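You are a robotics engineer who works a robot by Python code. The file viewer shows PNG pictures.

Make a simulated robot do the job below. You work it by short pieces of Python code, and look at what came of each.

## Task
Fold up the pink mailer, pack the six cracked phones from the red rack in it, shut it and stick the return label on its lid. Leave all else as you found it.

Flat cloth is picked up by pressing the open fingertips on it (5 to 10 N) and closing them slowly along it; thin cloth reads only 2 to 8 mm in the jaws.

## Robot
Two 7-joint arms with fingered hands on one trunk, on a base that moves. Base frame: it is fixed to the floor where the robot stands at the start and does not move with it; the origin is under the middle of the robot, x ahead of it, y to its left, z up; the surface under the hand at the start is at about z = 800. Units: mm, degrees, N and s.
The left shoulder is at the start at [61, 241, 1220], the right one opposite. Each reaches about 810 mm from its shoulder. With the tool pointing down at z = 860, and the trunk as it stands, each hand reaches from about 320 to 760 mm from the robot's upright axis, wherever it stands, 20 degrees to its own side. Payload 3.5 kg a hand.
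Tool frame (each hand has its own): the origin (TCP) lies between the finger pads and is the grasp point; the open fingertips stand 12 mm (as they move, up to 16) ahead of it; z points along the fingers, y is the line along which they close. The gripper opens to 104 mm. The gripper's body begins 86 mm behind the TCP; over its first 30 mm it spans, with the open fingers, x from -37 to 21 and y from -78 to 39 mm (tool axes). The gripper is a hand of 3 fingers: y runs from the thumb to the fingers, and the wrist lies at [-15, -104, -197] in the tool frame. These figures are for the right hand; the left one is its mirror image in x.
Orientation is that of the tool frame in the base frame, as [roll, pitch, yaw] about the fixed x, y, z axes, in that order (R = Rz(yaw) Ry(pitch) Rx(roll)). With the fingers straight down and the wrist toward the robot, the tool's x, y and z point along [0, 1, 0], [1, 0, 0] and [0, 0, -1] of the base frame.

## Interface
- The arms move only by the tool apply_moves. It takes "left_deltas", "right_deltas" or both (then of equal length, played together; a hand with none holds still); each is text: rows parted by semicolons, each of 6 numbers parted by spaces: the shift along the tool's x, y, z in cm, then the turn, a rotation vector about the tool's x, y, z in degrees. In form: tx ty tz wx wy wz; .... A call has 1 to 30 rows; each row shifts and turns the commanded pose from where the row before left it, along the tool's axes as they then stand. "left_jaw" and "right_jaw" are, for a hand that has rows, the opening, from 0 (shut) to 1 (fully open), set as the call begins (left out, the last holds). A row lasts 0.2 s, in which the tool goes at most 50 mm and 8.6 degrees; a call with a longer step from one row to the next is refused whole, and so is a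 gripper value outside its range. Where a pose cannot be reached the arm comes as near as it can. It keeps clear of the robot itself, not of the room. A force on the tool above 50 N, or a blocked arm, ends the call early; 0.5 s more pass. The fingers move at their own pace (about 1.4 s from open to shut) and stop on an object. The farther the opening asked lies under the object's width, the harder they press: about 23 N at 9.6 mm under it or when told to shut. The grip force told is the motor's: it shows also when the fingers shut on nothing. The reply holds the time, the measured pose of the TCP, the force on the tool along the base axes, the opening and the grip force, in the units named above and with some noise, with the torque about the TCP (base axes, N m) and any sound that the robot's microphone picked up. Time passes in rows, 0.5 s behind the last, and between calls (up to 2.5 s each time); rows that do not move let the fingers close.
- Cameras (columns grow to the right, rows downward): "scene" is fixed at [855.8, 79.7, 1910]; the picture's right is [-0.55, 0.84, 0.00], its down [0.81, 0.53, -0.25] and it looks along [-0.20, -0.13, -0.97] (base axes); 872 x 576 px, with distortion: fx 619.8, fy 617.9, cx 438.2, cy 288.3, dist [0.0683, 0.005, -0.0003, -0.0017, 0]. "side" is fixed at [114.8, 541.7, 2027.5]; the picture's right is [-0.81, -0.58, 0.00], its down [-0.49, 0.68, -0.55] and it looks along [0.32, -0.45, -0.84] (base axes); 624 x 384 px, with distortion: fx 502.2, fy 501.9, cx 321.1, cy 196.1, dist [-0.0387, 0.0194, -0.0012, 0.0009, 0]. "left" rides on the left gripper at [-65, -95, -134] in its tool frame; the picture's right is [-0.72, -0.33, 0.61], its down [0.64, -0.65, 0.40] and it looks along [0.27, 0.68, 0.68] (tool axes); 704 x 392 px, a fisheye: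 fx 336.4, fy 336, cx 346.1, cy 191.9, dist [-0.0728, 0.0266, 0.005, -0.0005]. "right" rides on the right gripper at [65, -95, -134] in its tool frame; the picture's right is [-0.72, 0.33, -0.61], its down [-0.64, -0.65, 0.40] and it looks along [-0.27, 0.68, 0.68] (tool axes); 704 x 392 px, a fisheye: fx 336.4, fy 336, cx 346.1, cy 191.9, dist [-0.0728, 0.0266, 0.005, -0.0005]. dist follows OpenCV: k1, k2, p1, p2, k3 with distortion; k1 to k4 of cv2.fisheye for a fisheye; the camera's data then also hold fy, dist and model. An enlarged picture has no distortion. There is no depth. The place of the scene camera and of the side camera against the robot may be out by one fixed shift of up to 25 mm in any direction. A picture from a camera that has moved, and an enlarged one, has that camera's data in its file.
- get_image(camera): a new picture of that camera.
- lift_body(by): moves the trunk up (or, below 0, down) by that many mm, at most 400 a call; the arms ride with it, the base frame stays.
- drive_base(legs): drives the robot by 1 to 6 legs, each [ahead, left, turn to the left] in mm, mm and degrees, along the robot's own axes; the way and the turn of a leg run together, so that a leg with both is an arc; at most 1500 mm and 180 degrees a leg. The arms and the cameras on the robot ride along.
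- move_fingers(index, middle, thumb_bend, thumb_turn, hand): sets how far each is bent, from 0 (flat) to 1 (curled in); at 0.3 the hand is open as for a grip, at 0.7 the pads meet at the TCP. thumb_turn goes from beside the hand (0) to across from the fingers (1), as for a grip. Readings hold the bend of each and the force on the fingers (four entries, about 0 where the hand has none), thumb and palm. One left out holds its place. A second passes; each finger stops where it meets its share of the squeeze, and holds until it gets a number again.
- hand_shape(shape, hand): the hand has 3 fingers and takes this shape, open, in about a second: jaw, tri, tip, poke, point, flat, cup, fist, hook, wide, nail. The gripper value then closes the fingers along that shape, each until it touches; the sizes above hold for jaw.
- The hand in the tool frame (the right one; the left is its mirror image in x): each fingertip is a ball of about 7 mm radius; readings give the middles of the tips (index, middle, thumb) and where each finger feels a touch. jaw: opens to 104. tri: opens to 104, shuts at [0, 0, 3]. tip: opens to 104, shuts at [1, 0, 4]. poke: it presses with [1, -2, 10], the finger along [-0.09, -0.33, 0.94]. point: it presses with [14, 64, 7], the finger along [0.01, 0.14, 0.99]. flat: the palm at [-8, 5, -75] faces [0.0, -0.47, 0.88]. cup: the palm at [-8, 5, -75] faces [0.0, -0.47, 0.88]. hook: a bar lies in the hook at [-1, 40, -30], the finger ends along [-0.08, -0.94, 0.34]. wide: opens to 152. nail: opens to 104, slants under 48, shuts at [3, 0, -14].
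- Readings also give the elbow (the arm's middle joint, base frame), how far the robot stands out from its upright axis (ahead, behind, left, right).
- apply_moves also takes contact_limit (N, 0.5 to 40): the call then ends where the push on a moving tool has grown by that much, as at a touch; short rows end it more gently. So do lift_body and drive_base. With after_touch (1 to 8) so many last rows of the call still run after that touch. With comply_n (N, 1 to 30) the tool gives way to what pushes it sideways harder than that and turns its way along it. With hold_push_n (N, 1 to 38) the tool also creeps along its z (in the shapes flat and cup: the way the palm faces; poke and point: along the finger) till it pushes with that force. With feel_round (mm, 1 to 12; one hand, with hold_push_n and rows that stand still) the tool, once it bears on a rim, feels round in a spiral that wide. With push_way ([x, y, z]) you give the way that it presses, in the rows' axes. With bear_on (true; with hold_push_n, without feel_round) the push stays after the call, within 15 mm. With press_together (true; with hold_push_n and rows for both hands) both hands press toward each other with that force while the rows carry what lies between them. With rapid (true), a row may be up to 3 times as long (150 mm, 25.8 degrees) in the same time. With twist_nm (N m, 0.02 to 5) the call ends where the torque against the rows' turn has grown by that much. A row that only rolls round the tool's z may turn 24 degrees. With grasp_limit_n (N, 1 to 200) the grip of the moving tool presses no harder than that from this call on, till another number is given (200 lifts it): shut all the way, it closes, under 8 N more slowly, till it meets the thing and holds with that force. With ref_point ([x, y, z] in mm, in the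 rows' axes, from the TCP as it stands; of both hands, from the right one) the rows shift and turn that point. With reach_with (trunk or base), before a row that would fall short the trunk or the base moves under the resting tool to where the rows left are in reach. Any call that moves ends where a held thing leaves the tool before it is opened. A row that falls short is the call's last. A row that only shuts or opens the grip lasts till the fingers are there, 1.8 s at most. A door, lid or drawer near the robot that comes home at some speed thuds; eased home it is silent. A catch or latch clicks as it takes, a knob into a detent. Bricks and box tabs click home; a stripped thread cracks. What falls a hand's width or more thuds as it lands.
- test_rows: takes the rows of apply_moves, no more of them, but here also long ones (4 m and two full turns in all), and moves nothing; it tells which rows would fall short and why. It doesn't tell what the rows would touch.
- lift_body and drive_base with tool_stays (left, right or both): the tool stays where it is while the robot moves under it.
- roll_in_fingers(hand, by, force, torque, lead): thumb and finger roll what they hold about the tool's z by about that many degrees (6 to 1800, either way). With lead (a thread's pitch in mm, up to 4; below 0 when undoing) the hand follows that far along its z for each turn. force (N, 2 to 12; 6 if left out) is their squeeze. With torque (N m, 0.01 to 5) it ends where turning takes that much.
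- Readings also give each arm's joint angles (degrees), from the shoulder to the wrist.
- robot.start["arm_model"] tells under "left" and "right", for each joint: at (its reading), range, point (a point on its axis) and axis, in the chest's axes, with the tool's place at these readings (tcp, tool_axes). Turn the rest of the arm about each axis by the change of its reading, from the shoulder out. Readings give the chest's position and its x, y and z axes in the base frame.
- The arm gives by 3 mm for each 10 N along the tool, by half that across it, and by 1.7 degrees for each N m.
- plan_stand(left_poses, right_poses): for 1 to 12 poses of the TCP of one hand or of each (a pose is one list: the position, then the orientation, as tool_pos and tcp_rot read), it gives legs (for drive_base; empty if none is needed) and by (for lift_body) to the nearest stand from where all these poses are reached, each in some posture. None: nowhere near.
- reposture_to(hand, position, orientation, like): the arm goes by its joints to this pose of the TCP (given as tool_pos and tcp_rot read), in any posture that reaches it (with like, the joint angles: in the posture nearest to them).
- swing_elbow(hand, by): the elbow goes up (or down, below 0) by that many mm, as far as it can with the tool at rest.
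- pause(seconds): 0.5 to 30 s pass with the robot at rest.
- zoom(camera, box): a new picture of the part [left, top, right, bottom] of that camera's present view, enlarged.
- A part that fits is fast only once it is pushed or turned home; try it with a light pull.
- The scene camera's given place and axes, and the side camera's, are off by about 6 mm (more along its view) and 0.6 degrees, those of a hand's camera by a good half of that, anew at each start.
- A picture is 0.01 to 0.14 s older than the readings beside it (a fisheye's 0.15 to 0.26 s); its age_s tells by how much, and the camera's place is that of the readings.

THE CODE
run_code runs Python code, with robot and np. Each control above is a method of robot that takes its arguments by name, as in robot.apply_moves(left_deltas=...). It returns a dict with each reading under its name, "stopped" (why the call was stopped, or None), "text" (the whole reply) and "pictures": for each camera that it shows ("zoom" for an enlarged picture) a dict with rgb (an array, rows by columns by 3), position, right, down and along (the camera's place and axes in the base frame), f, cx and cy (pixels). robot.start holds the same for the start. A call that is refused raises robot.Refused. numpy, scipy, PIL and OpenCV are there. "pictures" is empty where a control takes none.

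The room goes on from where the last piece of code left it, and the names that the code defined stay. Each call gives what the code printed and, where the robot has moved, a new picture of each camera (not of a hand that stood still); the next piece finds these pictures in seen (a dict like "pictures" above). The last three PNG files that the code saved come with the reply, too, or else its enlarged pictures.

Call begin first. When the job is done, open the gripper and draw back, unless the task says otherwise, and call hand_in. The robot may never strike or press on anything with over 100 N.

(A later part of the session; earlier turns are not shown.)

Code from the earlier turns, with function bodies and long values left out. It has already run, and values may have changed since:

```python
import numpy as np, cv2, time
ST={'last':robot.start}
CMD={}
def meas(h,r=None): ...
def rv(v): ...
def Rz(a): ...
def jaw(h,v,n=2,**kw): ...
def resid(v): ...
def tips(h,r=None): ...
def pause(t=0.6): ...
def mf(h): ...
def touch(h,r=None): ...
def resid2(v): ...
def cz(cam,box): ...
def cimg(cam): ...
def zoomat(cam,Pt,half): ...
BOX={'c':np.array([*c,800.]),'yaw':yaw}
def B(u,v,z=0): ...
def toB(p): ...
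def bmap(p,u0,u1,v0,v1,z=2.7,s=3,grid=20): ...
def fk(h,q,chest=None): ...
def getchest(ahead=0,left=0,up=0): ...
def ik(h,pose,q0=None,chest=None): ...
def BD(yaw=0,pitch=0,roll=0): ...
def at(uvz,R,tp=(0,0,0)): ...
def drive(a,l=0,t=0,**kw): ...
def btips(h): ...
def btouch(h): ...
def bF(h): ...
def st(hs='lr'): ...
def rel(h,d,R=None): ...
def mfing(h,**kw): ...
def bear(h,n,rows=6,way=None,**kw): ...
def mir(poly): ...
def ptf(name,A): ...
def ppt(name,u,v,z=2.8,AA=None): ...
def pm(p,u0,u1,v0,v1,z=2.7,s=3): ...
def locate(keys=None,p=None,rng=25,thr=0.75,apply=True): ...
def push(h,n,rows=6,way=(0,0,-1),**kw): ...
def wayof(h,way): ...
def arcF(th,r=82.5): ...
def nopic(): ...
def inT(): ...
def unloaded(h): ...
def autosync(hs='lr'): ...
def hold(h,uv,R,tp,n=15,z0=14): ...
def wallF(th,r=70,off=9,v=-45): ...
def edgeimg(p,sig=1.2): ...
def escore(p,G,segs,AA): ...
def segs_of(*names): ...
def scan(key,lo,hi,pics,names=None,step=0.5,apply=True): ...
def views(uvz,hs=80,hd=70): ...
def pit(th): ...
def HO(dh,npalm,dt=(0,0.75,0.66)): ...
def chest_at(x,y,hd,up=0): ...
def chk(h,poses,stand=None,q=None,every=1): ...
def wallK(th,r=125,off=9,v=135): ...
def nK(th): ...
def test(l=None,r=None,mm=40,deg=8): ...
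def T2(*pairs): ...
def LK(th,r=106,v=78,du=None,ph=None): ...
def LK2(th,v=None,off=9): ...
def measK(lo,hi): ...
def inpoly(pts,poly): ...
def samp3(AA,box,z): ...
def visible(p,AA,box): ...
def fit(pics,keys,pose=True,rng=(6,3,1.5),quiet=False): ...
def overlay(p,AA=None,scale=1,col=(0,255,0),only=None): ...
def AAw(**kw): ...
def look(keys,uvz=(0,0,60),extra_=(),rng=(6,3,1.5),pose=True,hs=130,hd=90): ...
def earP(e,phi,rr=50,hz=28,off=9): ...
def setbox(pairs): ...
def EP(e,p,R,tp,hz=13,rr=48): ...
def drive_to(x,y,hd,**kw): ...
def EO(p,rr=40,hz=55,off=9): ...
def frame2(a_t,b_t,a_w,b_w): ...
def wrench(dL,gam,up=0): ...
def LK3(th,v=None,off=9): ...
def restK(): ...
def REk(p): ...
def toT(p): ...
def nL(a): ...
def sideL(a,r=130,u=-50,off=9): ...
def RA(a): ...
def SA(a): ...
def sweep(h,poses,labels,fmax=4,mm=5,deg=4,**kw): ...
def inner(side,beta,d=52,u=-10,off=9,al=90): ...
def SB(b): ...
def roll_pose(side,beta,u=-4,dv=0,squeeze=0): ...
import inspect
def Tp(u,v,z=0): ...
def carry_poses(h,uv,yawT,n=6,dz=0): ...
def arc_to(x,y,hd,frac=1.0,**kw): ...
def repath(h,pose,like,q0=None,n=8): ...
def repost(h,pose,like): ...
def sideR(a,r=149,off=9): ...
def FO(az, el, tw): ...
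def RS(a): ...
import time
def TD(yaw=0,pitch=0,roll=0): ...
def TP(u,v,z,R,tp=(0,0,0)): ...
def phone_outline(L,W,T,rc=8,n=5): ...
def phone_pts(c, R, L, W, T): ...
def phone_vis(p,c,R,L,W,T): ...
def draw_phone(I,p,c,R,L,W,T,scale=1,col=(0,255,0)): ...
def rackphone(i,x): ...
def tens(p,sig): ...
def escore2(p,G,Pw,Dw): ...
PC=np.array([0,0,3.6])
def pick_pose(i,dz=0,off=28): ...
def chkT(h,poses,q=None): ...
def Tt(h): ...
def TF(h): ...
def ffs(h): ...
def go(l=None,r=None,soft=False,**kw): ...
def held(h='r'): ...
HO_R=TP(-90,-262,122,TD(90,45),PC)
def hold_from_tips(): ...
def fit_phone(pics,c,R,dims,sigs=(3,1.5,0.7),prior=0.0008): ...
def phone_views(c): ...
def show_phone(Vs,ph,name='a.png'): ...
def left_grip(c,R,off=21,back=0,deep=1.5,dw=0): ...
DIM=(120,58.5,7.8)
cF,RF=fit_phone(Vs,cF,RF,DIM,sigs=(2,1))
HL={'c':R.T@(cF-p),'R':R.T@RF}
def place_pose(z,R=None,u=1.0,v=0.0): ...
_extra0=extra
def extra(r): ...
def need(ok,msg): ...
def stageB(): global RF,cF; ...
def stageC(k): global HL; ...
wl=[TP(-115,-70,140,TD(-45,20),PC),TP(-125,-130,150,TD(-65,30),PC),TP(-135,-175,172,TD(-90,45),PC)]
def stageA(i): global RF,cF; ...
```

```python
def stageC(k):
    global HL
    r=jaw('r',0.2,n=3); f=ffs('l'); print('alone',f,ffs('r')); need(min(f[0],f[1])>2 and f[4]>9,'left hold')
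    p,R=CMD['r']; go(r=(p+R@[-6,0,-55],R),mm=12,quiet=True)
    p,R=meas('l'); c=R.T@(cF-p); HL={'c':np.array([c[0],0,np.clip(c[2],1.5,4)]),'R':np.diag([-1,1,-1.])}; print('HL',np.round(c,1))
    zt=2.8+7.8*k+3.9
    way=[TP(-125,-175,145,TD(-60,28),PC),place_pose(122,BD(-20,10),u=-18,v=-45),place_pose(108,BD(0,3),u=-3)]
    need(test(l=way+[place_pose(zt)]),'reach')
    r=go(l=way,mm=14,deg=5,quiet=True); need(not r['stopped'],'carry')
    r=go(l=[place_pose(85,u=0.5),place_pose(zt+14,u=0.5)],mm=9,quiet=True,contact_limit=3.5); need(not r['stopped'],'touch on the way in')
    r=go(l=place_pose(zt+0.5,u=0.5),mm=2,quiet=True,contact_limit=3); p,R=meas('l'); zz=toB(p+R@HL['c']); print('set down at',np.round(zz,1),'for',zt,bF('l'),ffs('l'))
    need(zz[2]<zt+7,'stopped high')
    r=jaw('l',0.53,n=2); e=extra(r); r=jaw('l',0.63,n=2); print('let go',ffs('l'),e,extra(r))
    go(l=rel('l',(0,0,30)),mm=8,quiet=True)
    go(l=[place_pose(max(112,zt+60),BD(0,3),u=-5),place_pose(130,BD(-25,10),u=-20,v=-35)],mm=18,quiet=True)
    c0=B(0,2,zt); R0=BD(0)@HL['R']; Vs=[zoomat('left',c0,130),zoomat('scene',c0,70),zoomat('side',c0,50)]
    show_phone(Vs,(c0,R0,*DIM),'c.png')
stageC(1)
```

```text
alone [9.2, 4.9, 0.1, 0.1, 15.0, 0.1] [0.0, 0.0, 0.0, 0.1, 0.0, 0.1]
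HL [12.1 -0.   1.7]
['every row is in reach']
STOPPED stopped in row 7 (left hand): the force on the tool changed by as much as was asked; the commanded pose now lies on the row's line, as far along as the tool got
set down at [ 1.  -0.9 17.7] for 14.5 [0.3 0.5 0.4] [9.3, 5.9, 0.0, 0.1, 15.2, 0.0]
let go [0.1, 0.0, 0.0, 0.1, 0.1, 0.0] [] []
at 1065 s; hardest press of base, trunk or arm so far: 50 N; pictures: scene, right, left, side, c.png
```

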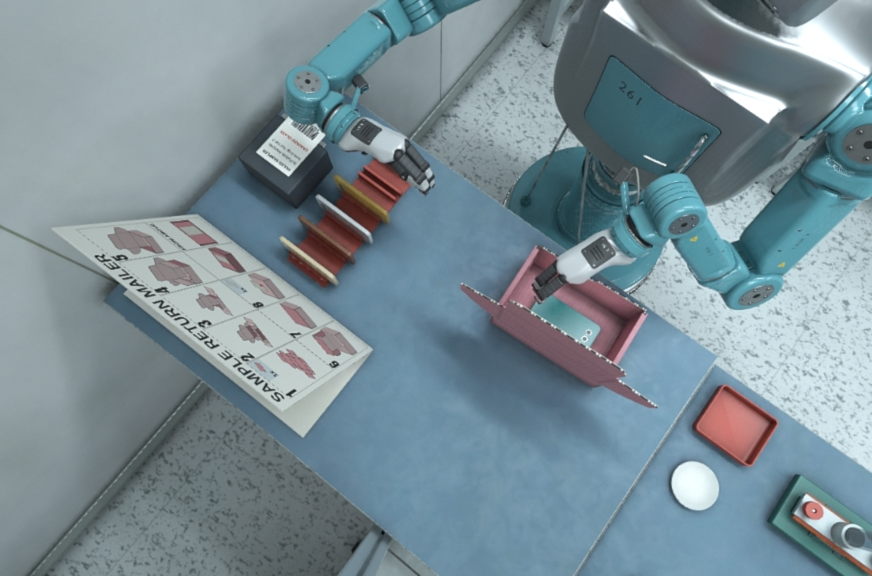

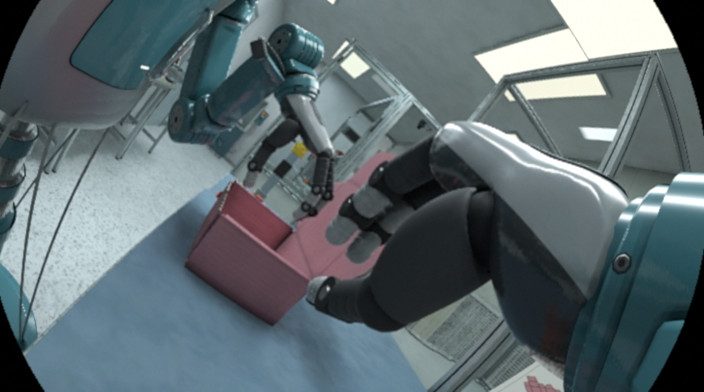

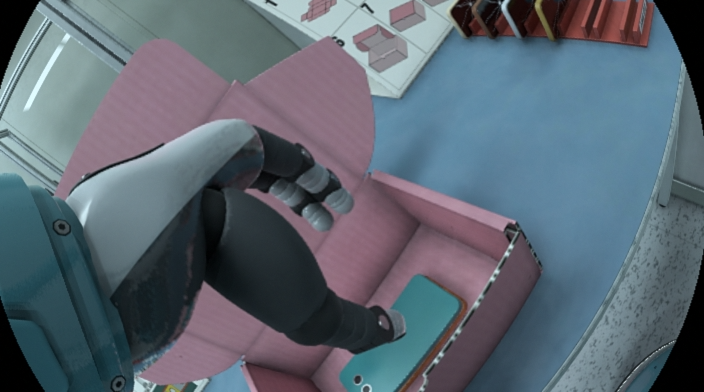

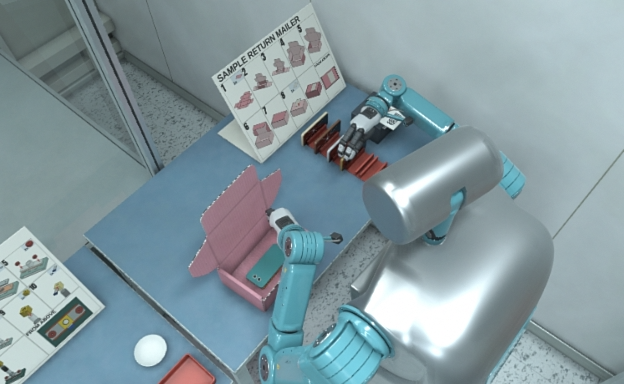

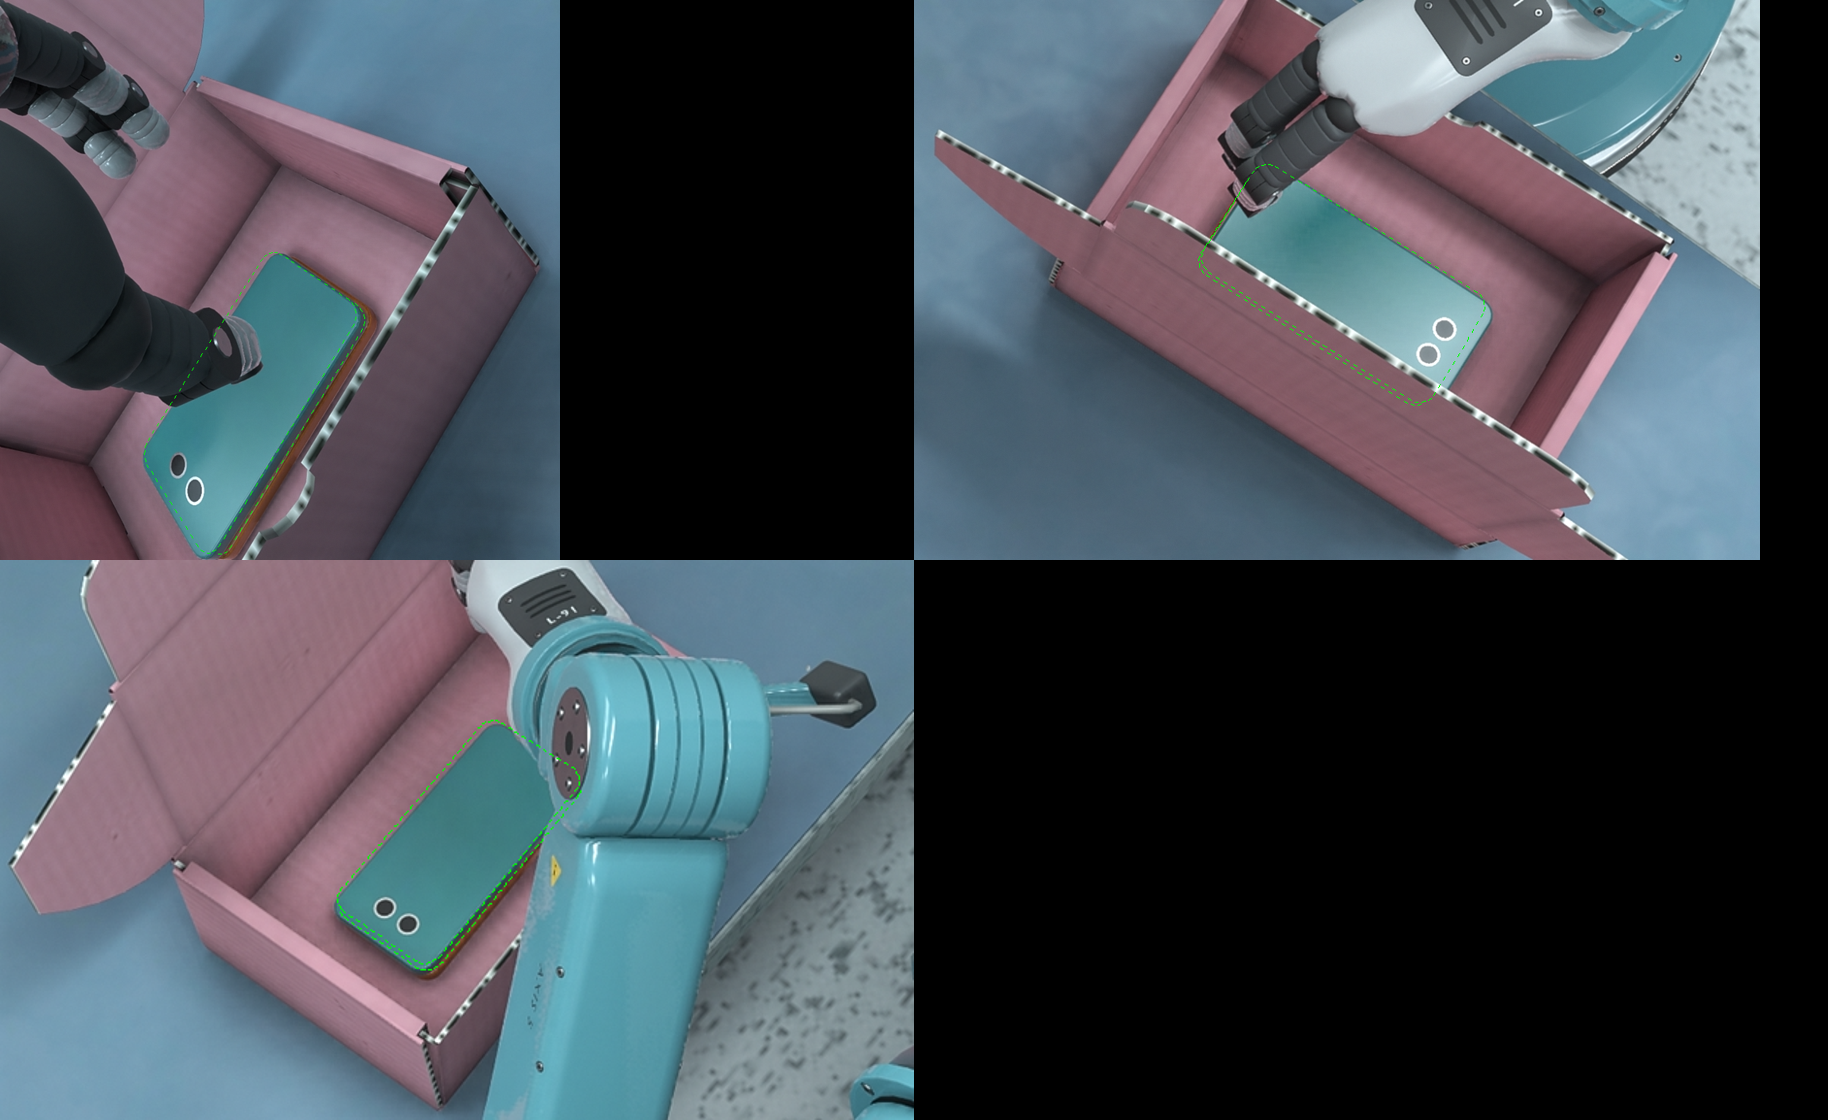

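```python
srcA=inspect.getsource(stageA); srcB=inspect.getsource(stageB)
exec(srcA.replace('grasp_limit_n=20','grasp_limit_n=16').replace("ffs('r')[4]>12","ffs('r')[4]>10"))
exec(srcB.replace('off=14','off=15').replace("show_phone(Vs,(cF,RF,*DIM),'b.png')","show_phone(Vs[:2],(cF,RF,*DIM),'a.png')"))
stageA(2); stageB(); print(ST['last']['right_fingertips']); stageC(2)
```

```text
['every row is in reach']
['every row is in reach']
down [[-17.2, -424.7, 40.9], [-18.1, -441.1, 41.0], [-54.4, -430.8, 41.3]] [0.0, 0.0, 0.0, 0.0, 0.1, 0.0]
pinch [9.8, 7.4, 0.1, 0.0, 14.7, 0.1] [1.2 0.  0. ]
lift [ 0.6 -0.4 -1.8]
['every row is in reach']
carry [8.8, 5.8, 0.1, 0.1, 15.7, 0.1] [-351. -503.  166.]
[ 3.8 -2.2]
phone fit [-1.7  0.7 -0.3 -3.   1.3  2.2]
['every row is in reach']
phone fit [ 0.8 -0.5 -1.   0.2  1.3 -0.6]
left tips [[22.5, 48.0, -0.2], [5.6, 47.9, -0.4], [18.4, -48.9, 1.6]]
left grip [1.0, 1.6, 0.0, 0.0, 1.6, 0.1] 44.7 [[-5.6, 24.2, 5.2], [11.9, 25.1, 5.3], [3.0, -32.2, 10.6]] dz [0.4 1.8 7.7] [-0.4 -0.3  0.8] [ 0.7  0.4 -2.1]
phone fit [ 0.3  1.  -1.8 -0.   2.6 -0. ]
left tips [[22.7, 30.7, -0.7], [5.8, 32.1, -0.5], [17.4, -30.1, 1.2]]
Traceback (most recent call last):
  File "code141", line 4, in <module>
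    stageA(2); stageB(); print(ST['last']['right_fingertips']); stageC(2)
               ~~~~~~^^
  File "code137", line 4, in need
    if not ok: raise RuntimeError(msg)
               ^^^^^^^^^^^^^^^^^^^^^^^
RuntimeError: left grip doubtful
at 1088 s; hardest press of base, trunk or arm so far: 50 N; pictures: scene, right, left, side, a.png
```

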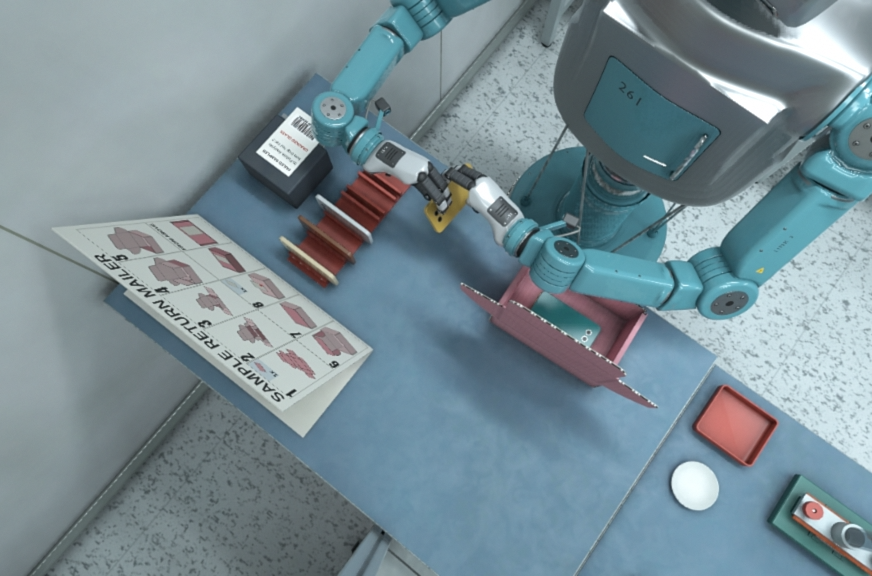

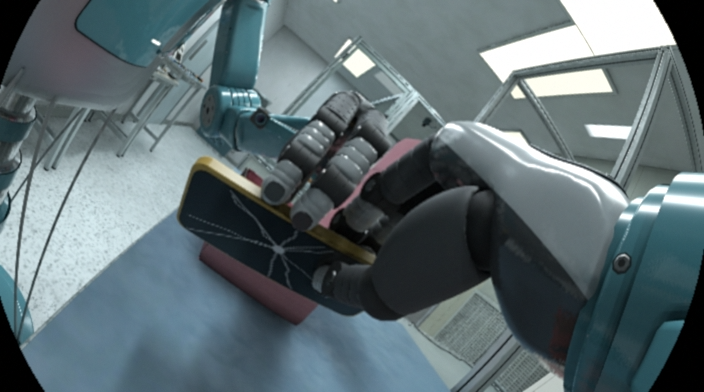

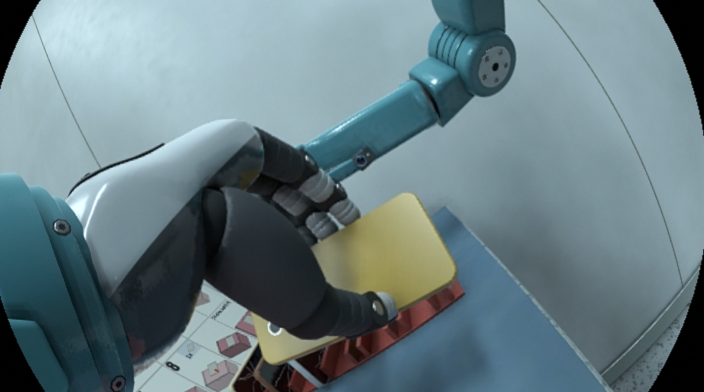

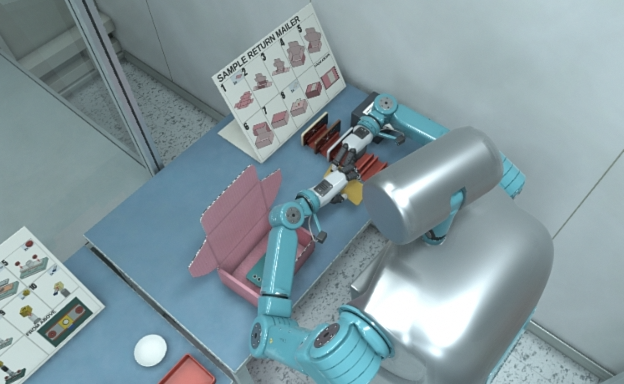

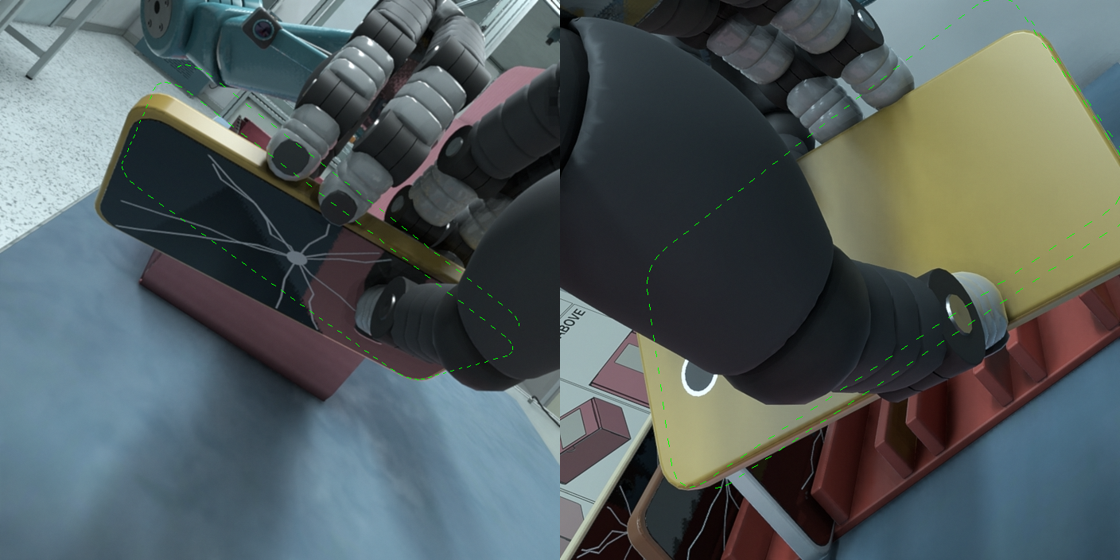

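```python
jaw('l',0.78,n=3); p,R=CMD['l']; go(l=(p+R@[0,0,-45],R),mm=12,quiet=True); print(ffs('r'),ST['last']['right_fingertips'])
def fit_held(Vs,dims=None):
    dims=dims or DIM; p,Rr=meas('r'); R0=Rr@np.array([[1,0,0],[0,0,1],[0,-1,0.]]); piv=p+Rr@[0,-1.2,3.6]; d0=np.array([26.5,-7,0.])
    def pose(x): R=R0@rv(x[3:]); return piv+R@(d0+x[:3]),R
    ppm=[q['f']/np.linalg.norm(piv-q['position']) for q in Vs]; wts=[1.5,1.5,0.7,0.5][:len(Vs)]
    def mk(sg):
        Gs=[tens(q,max(0.8,sg*k*0.5)) for q,k in zip(Vs,ppm)]; vis=[phone_vis(q,*pose(np.array([0,0,0,0,-2,-8.])),*dims) for q in Vs]
        def sc(x):
            Pw,Dw,S,N=phone_pts(*pose(x),*dims)
            return sum(w*escore2(q,G,Pw[m],Dw[m])*np.sqrt(max(1,sg*k*0.5)) for q,G,m,k,w in zip(Vs,Gs,vis,ppm,wts))-0.004*x[2]**2-0.0005*(x[0]**2+x[1]**2)
        return sc
    s3,s15,s1=mk(3),mk(1.5),mk(0.8)
    cand=sorted([(-s3(np.array([0,b,0,a,t,z])),(0,b,0,a,t,z)) for z in range(-22,3,3) for t in (-10,-7,-4,-1,2) for a in (-5,0,5) for b in (-2,1)])[:6]
    res=[]
    for _,x in cand:
        x=np.array(x,float)
        for sc,sg in ((s3,2.0),(s15,1.2),(s1,0.7)):
            for it in range(2):
                for i in (5,4,3,1,0,2):
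                    cs=np.linspace(-1,1,5)*sg; x[i]+=cs[int(np.argmax([sc(x+np.eye(6)[i]*d) for d in cs]))]
        res.append((s1(x),x))
    res.sort(key=lambda t:-t[0]); print('held fit',[(round(s,3),np.round(x,1).tolist()) for s,x in res[:3]]); return pose(res[0][1])
t0=time.time(); Vs=phone_views(cF); cF,RF=fit_held(Vs); show_phone(Vs,(cF,RF,*DIM)); print(time.time()-t0)
```

```text
[10.2, 6.4, 0.1, 0.0, 17.3, 0.0] [[6.8, 5.9, 4.3], [-10.0, 5.6, 4.0], [1.6, -11.1, 3.2]]
held fit [(np.float64(2.011), [0.4, 0.0, -1.4, 1.6, 0.0, -7.0]), (np.float64(1.931), [0.4, -0.6, -1.3, 2.0, 0.1, -6.6]), (np.float64(1.931), [0.4, -0.6, -1.3, 2.0, 0.1, -6.6])]
22.993183374404907
at 1091 s; hardest press of base, trunk or arm so far: 50 N; pictures: scene, left, side, a.png
```

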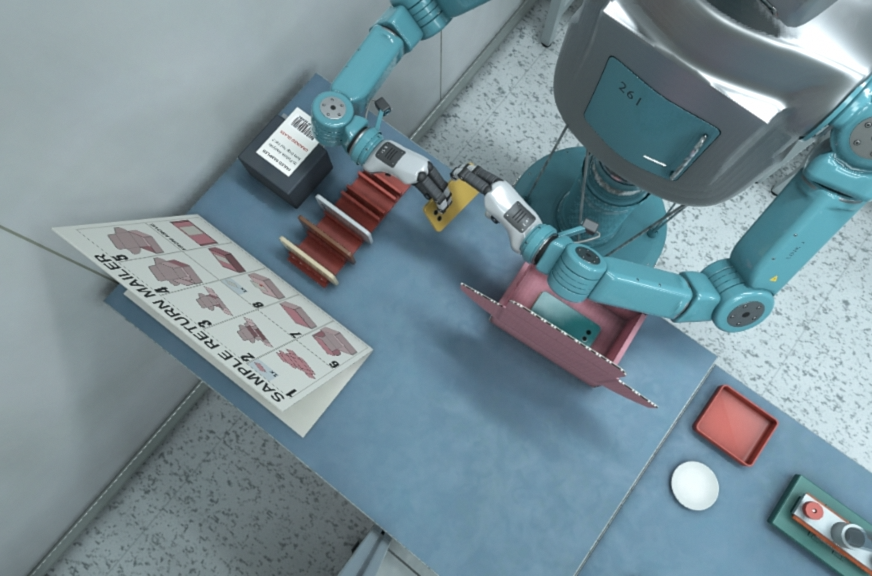

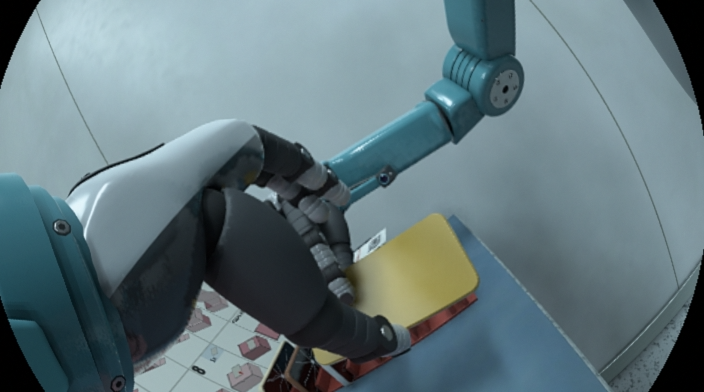

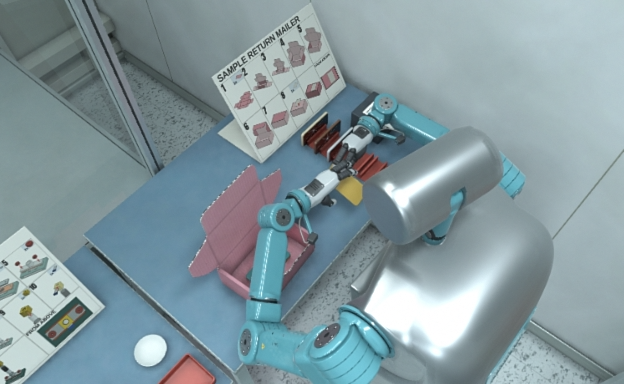

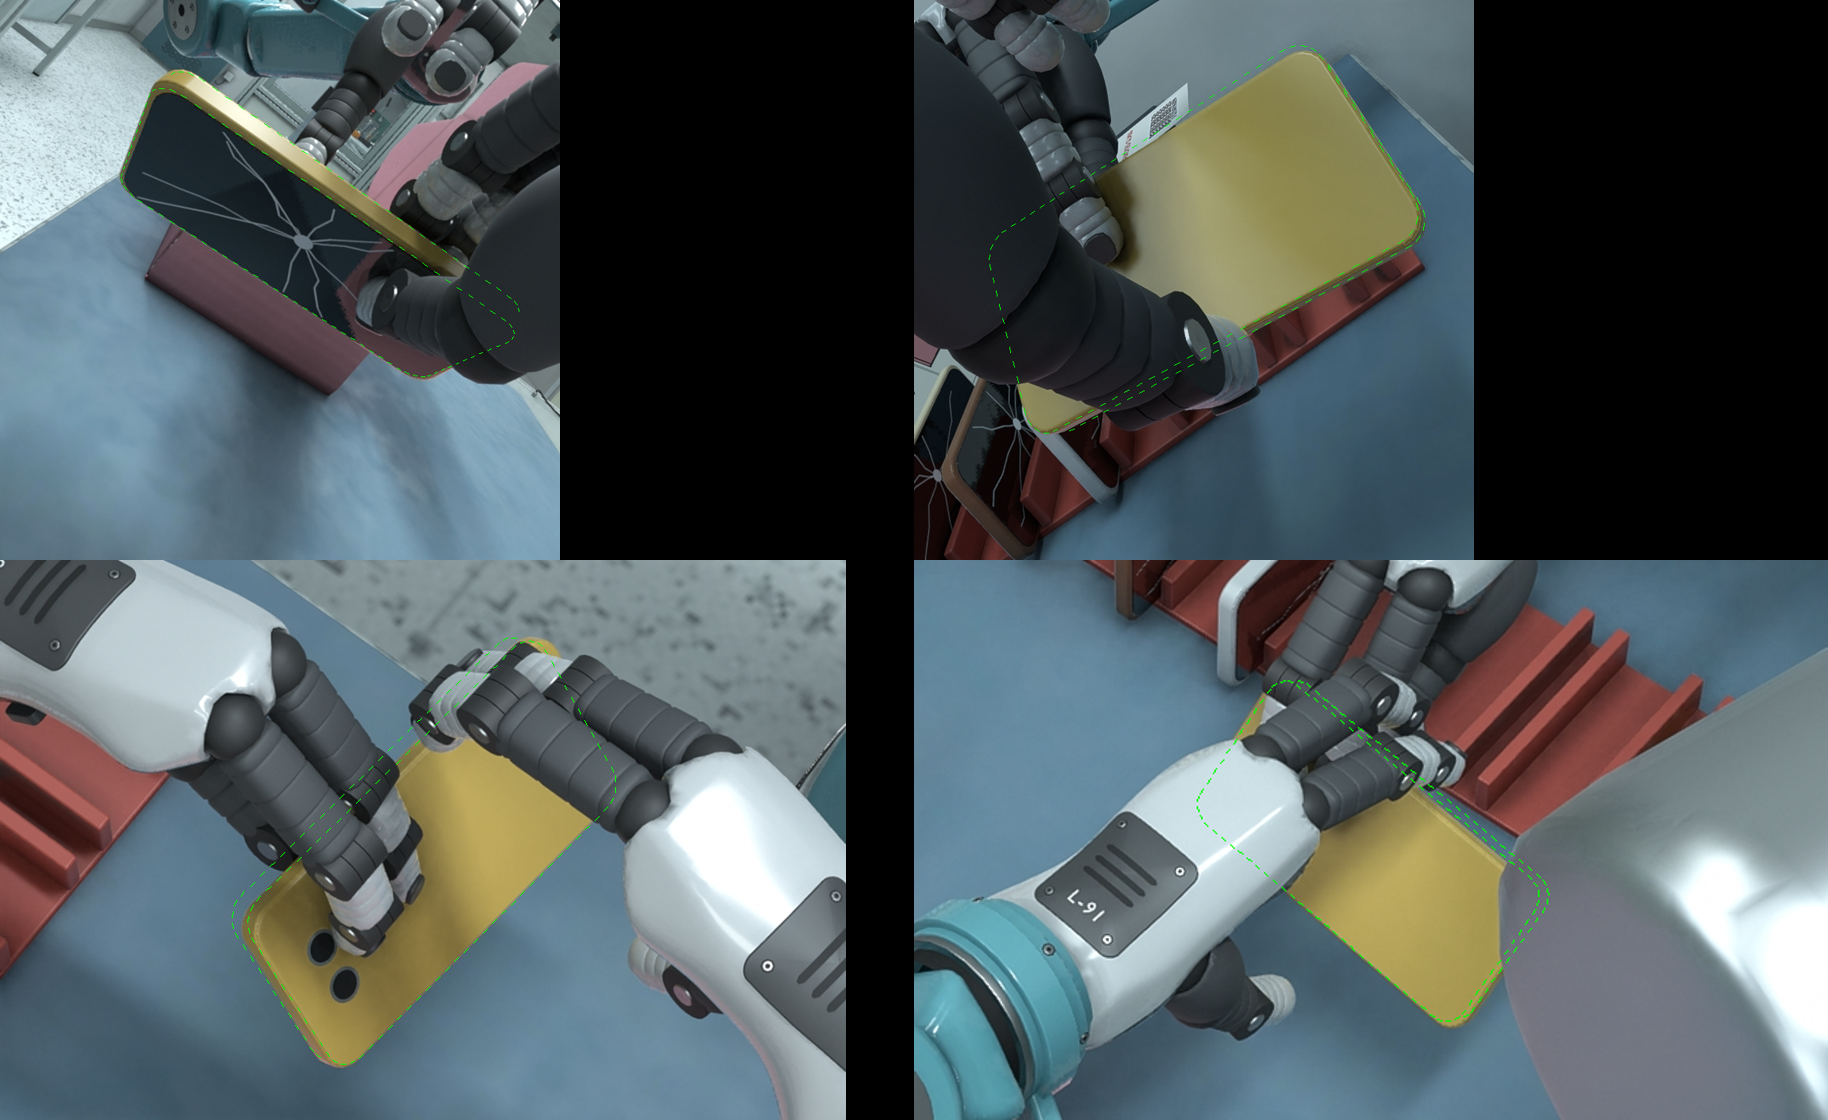

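```python
def stageB():
    global cF,RF
    g0=left_grip(cF,RF,off=15,back=35,deep=3); g1=left_grip(cF,RF,off=15,deep=3); need(test(l=[g0,g1]),'reach')
    go(l=g0,mm=20,quiet=True); r=go(l=g1,mm=6,quiet=True,contact_limit=3); need(not r['stopped'],'touch at approach')
    tt=[]
    for k in range(3): pause(0.5); tt.append((tips('l')-cF)@RF)
    t=np.mean(tt,0); print('left tips',np.round(t,1).tolist())
    zf=t[:2,2].mean(); zt_=t[2,2]; dz=-3.0-(zf+zt_)/2; ang=np.degrees((zt_-zf)/95); dy=-(t[:2,1].mean()+t[2,1])/2-0.7
    p,R=CMD['l']; Q=rv(RF[:,0]*ang); go(l=(p+RF@[0,dy,dz],Q@R),quiet=True); print('corr',round(dz,1),round(ang,1),round(dy,1),np.round((tips('l')-cF)@RF,1).tolist())
    jaw('l',0.6,n=2); jaw('l',0.43,n=4); f=ffs('l'); tc=np.array([x if isinstance(x,list) else [0,0,0] for x in ST['last']['left_touch']]); ft_=np.array(ST['last']['left_fingertips'])
    print('left grip',f,ST['last']['left_gripper_width'],tc.tolist(),'dz',np.round(tc[:,2]-ft_[:,2],1),TF('l'),TF('r'))
    Vs=phone_views(cF)[:2]; show_phone(Vs,(cF,RF,*DIM),'a.png')
    need(min(f[0],f[1])>2.5 and f[4]>10 and 56<(tc[0,1]+tc[1,1])/2-tc[2,1]<61 and (tc[:,2]-ft_[:,2]).max()<2.0,'left grip doubtful')
stageB(); stageC(2)
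```

```text
['every row is in reach']
left tips [[21.5, 46.2, -2.4], [4.4, 46.5, -2.8], [14.6, -49.1, -2.7]]
corr -0.3 -0.0 0.7 [[21.5, 46.1, -2.4], [4.4, 46.4, -2.8], [14.6, -49.1, -2.7]]
left grip [10.2, 4.8, 0.1, 0.1, 14.5, 0.1] 51.1 [[-6.2, 29.2, 3.9], [10.8, 29.1, 3.2], [0.0, -28.5, 2.7]] dz [-0.1 -0.5 -0.2] [-0.4 -0.3  0.1] [ 0.3  0.3 -1.4]
alone [9.6, 5.4, 0.1, 0.0, 15.9, 0.0] [0.1, 0.1, 0.0, 0.0, 0.0, 0.0]
HL [15.2  0.7  0.4]
['every row is in reach']
STOPPED stopped in row 7 (left hand): the force on the tool changed by as much as was asked; the commanded pose now lies on the row's line, as far along as the tool got
set down at [ 2.7  0.6 23.4] for 22.299999999999997 [-0.2  0.9  0.5] [8.8, 5.8, 0.1, 0.0, 15.7, 0.1]
let go [0.0, 0.0, 0.1, 0.0, 0.1, 0.1] [] []
at 1117 s; hardest press of base, trunk or arm so far: 50 N; pictures: scene, right, left, side, a.png, c.png
```

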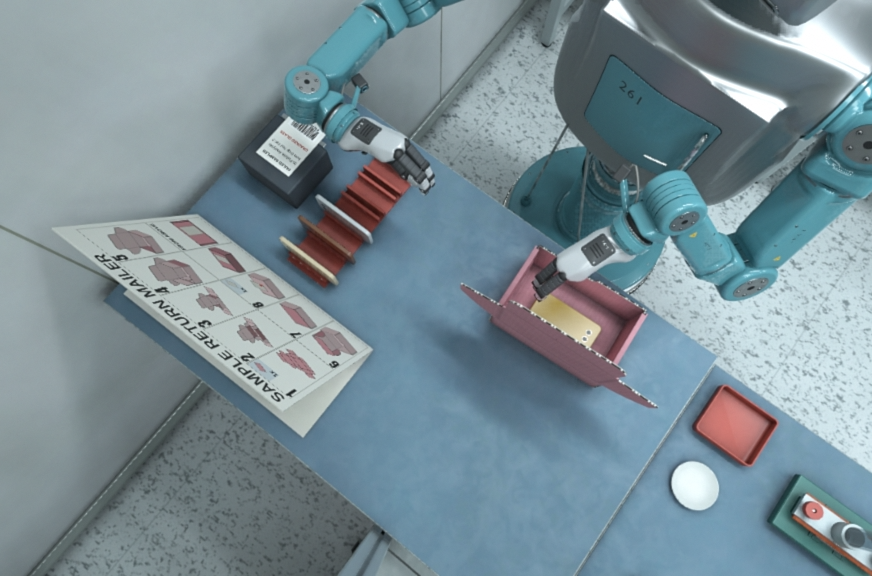

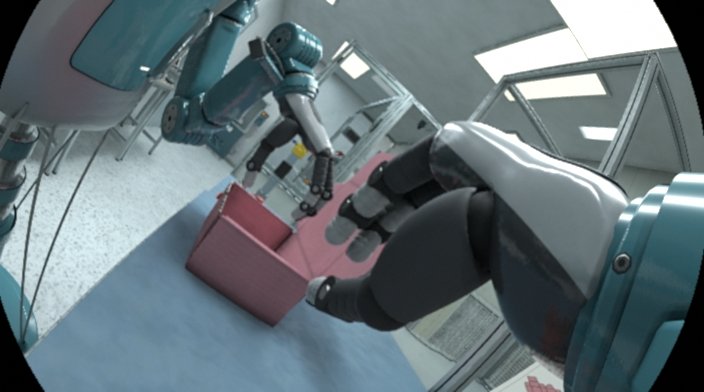

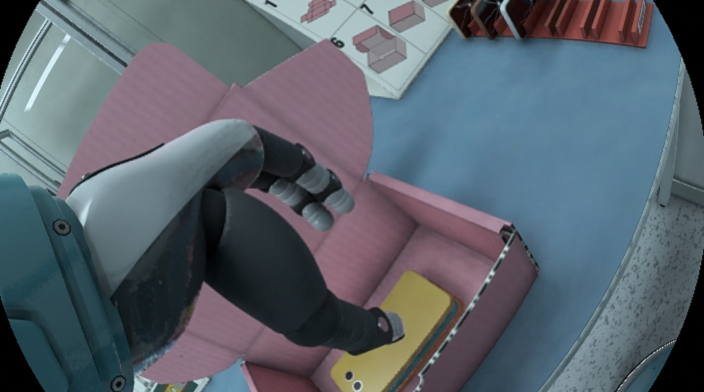

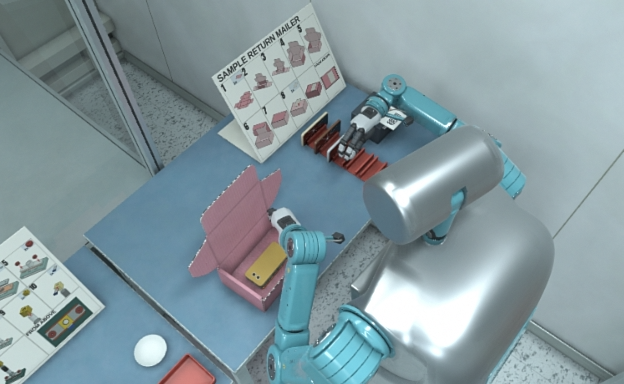

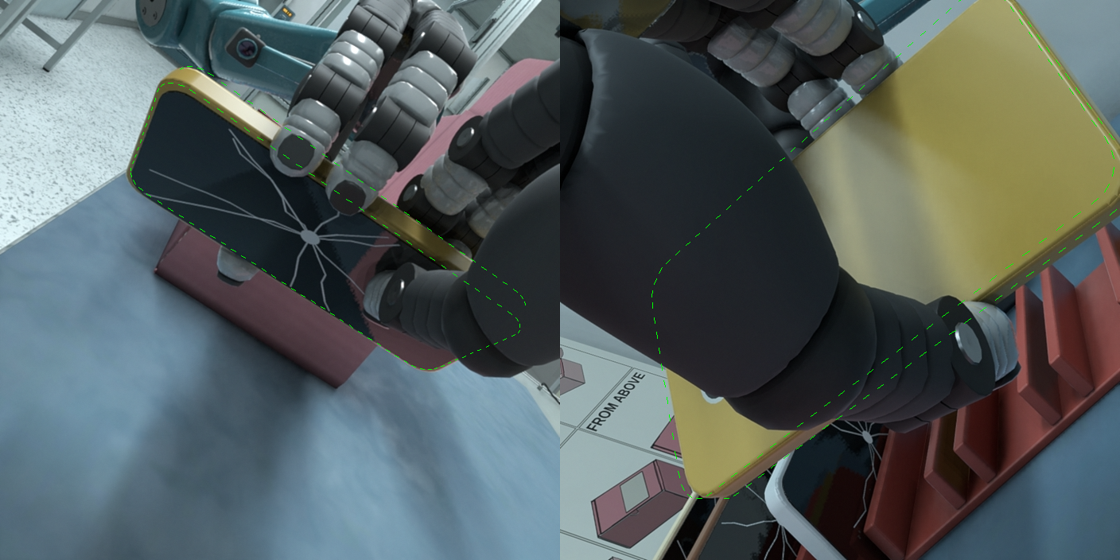

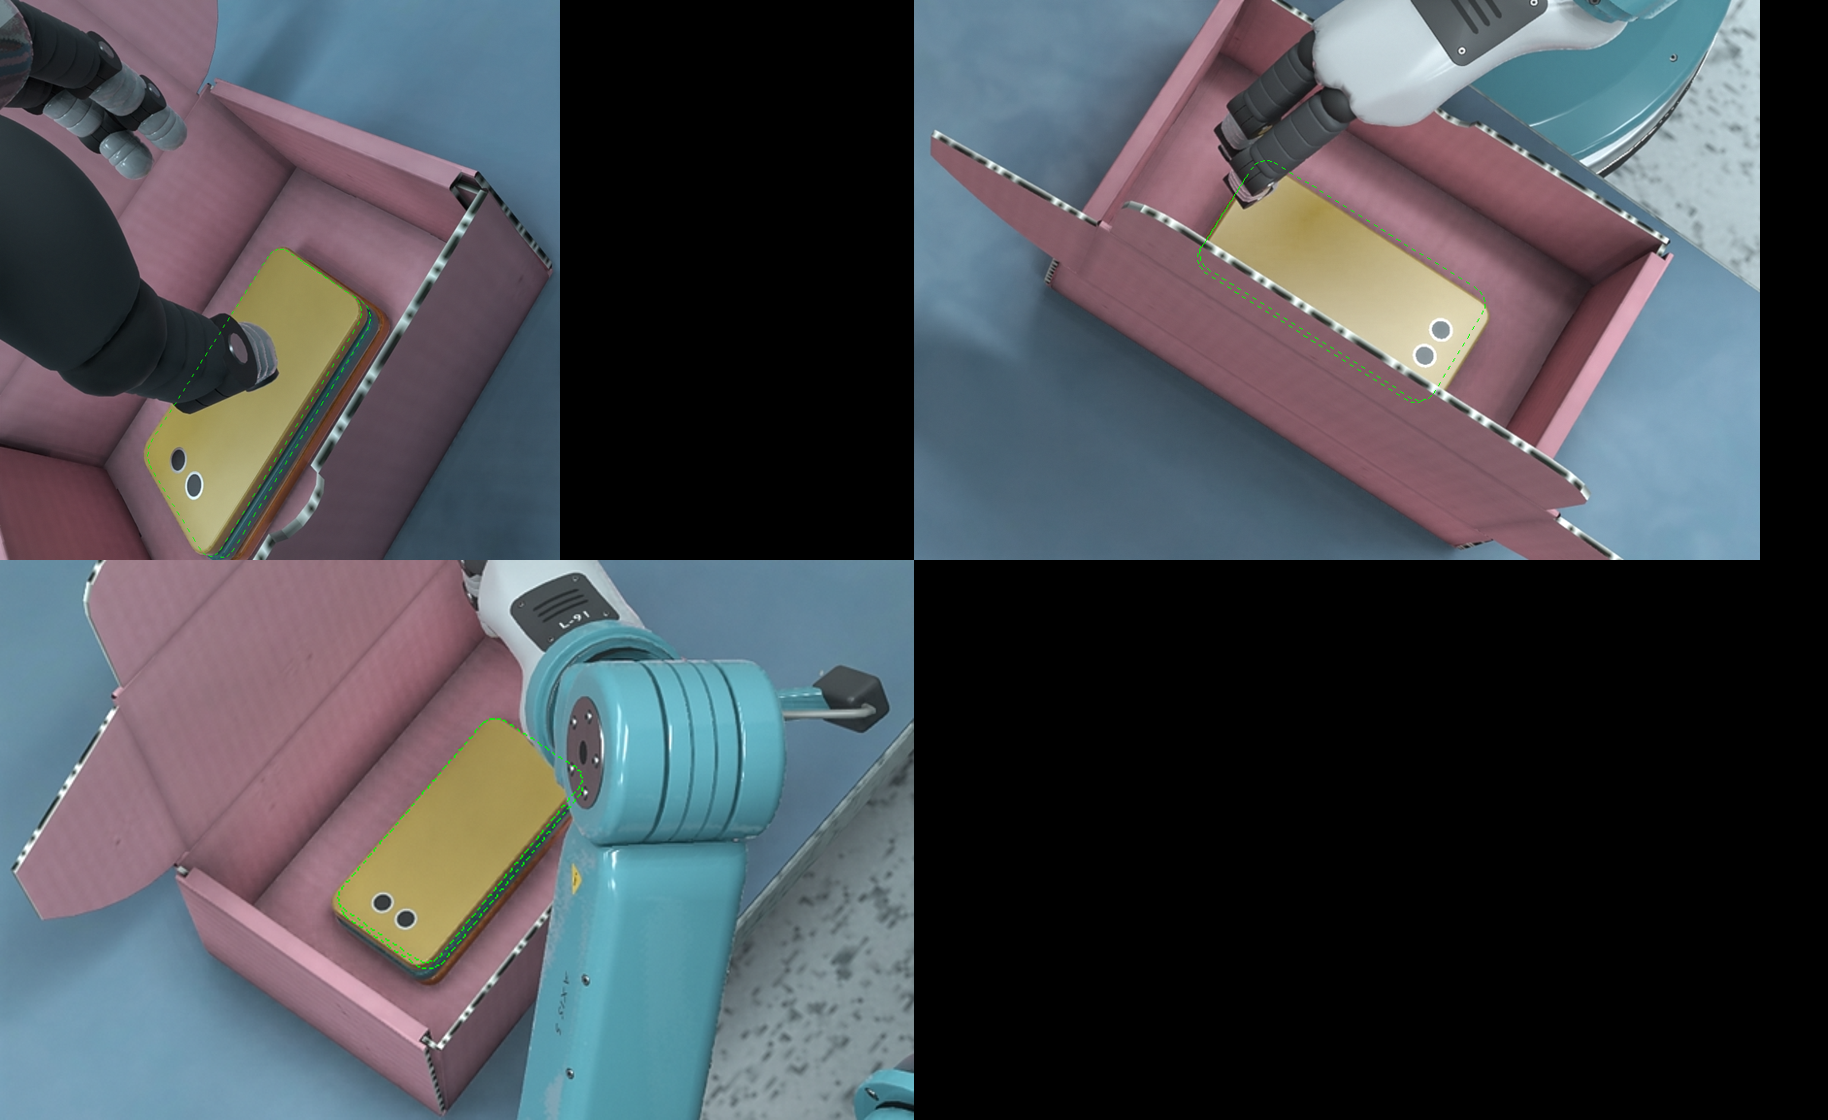

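```python
s=srcA.replace('grasp_limit_n=20','grasp_limit_n=16').replace("ffs('r')[4]>12","ffs('r')[4]>10")
s=s[:s.index("    pause(0.5); print(np.round(hold_from_tips")]+"    pause(0.5); p,R=meas('r'); Vs=phone_views(p+R@[26,0,14]); cF,RF=fit_held(Vs); show_phone(Vs[:2],(cF,RF,*DIM),'b.png')\n"
exec(s)
stageA(3); stageB(); stageC(3)
```

```text
['every row is in reach']
['every row is in reach']
down [[31.0, -427.5, 39.2], [32.3, -444.8, 39.2], [-4.2, -433.3, 40.6]] [0.1, 0.0, 0.0, 0.0, 0.1, 0.0]
pinch [10.1, 4.7, 0.0, 0.1, 13.8, 0.0] [ 0.5 -0.   0.3]
lift [ 0.5  0.5 -1.8]
['every row is in reach']
carry [8.7, 5.9, 0.0, 0.0, 15.4, 0.0] [-255. -542.  398.]
held fit [(np.float64(1.995), [1.6, -3.6, -0.4, 1.6, 4.4, -27.0]), (np.float64(1.995), [1.6, -3.6, -0.4, 1.6, 4.4, -27.0]), (np.float64(1.83), [1.4, -5.4, 1.0, 2.4, 5.1, -25.2])]
['every row is in reach']
left tips [[20.4, 47.5, -2.4], [2.4, 48.4, -2.1], [14.7, -48.4, -1.8]]
corr -1.0 0.3 -0.5 [[20.5, 46.4, -3.7], [2.5, 47.2, -3.3], [14.8, -49.5, -3.1]]
left grip [4.0, 0.4, 0.0, 0.0, 5.7, 0.1] 44.0 [[-7.5, 30.8, -10.7], [12.2, 31.3, -7.0], [-0.1, -26.1, 2.3]] dz [-14.6 -10.1  -0.1] [-0.2 -0.1  0.2] [0.4 0.2 0.2]
Traceback (most recent call last):
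  File "code144", line 4, in <module>
    stageA(3); stageB(); stageC(3)
               ~~~~~~^^
  File "code143", line 13, in stageB
    need(min(f[0],f[1])>2.5 and f[4]>10 and 56<(tc[0,1]+tc[1,1])/2-tc[2,1]<61 and (tc[:,2]-ft_[:,2]).max()<2.0,'left grip doubtful')
    ~~~~^^^^^^^^^^^^^^^^^^^^^^^^^^^^^^^^^^^^^^^^^^^^^^^^^^^^^^^^^^^^^^^^^^^^^^^^^^^^^^^^^^^^^^^^^^^^^^^^^^^^^^^^^^^^^^^^^^^^^^^^^^^^
  File "code137", line 4, in need
    if not ok: raise RuntimeError(msg)
               ^^^^^^^^^^^^^^^^^^^^^^^
RuntimeError: left grip doubtful
at 1141 s; hardest press of base, trunk or arm so far: 50 N; pictures: scene, right, left, side, b.png, a.png
```

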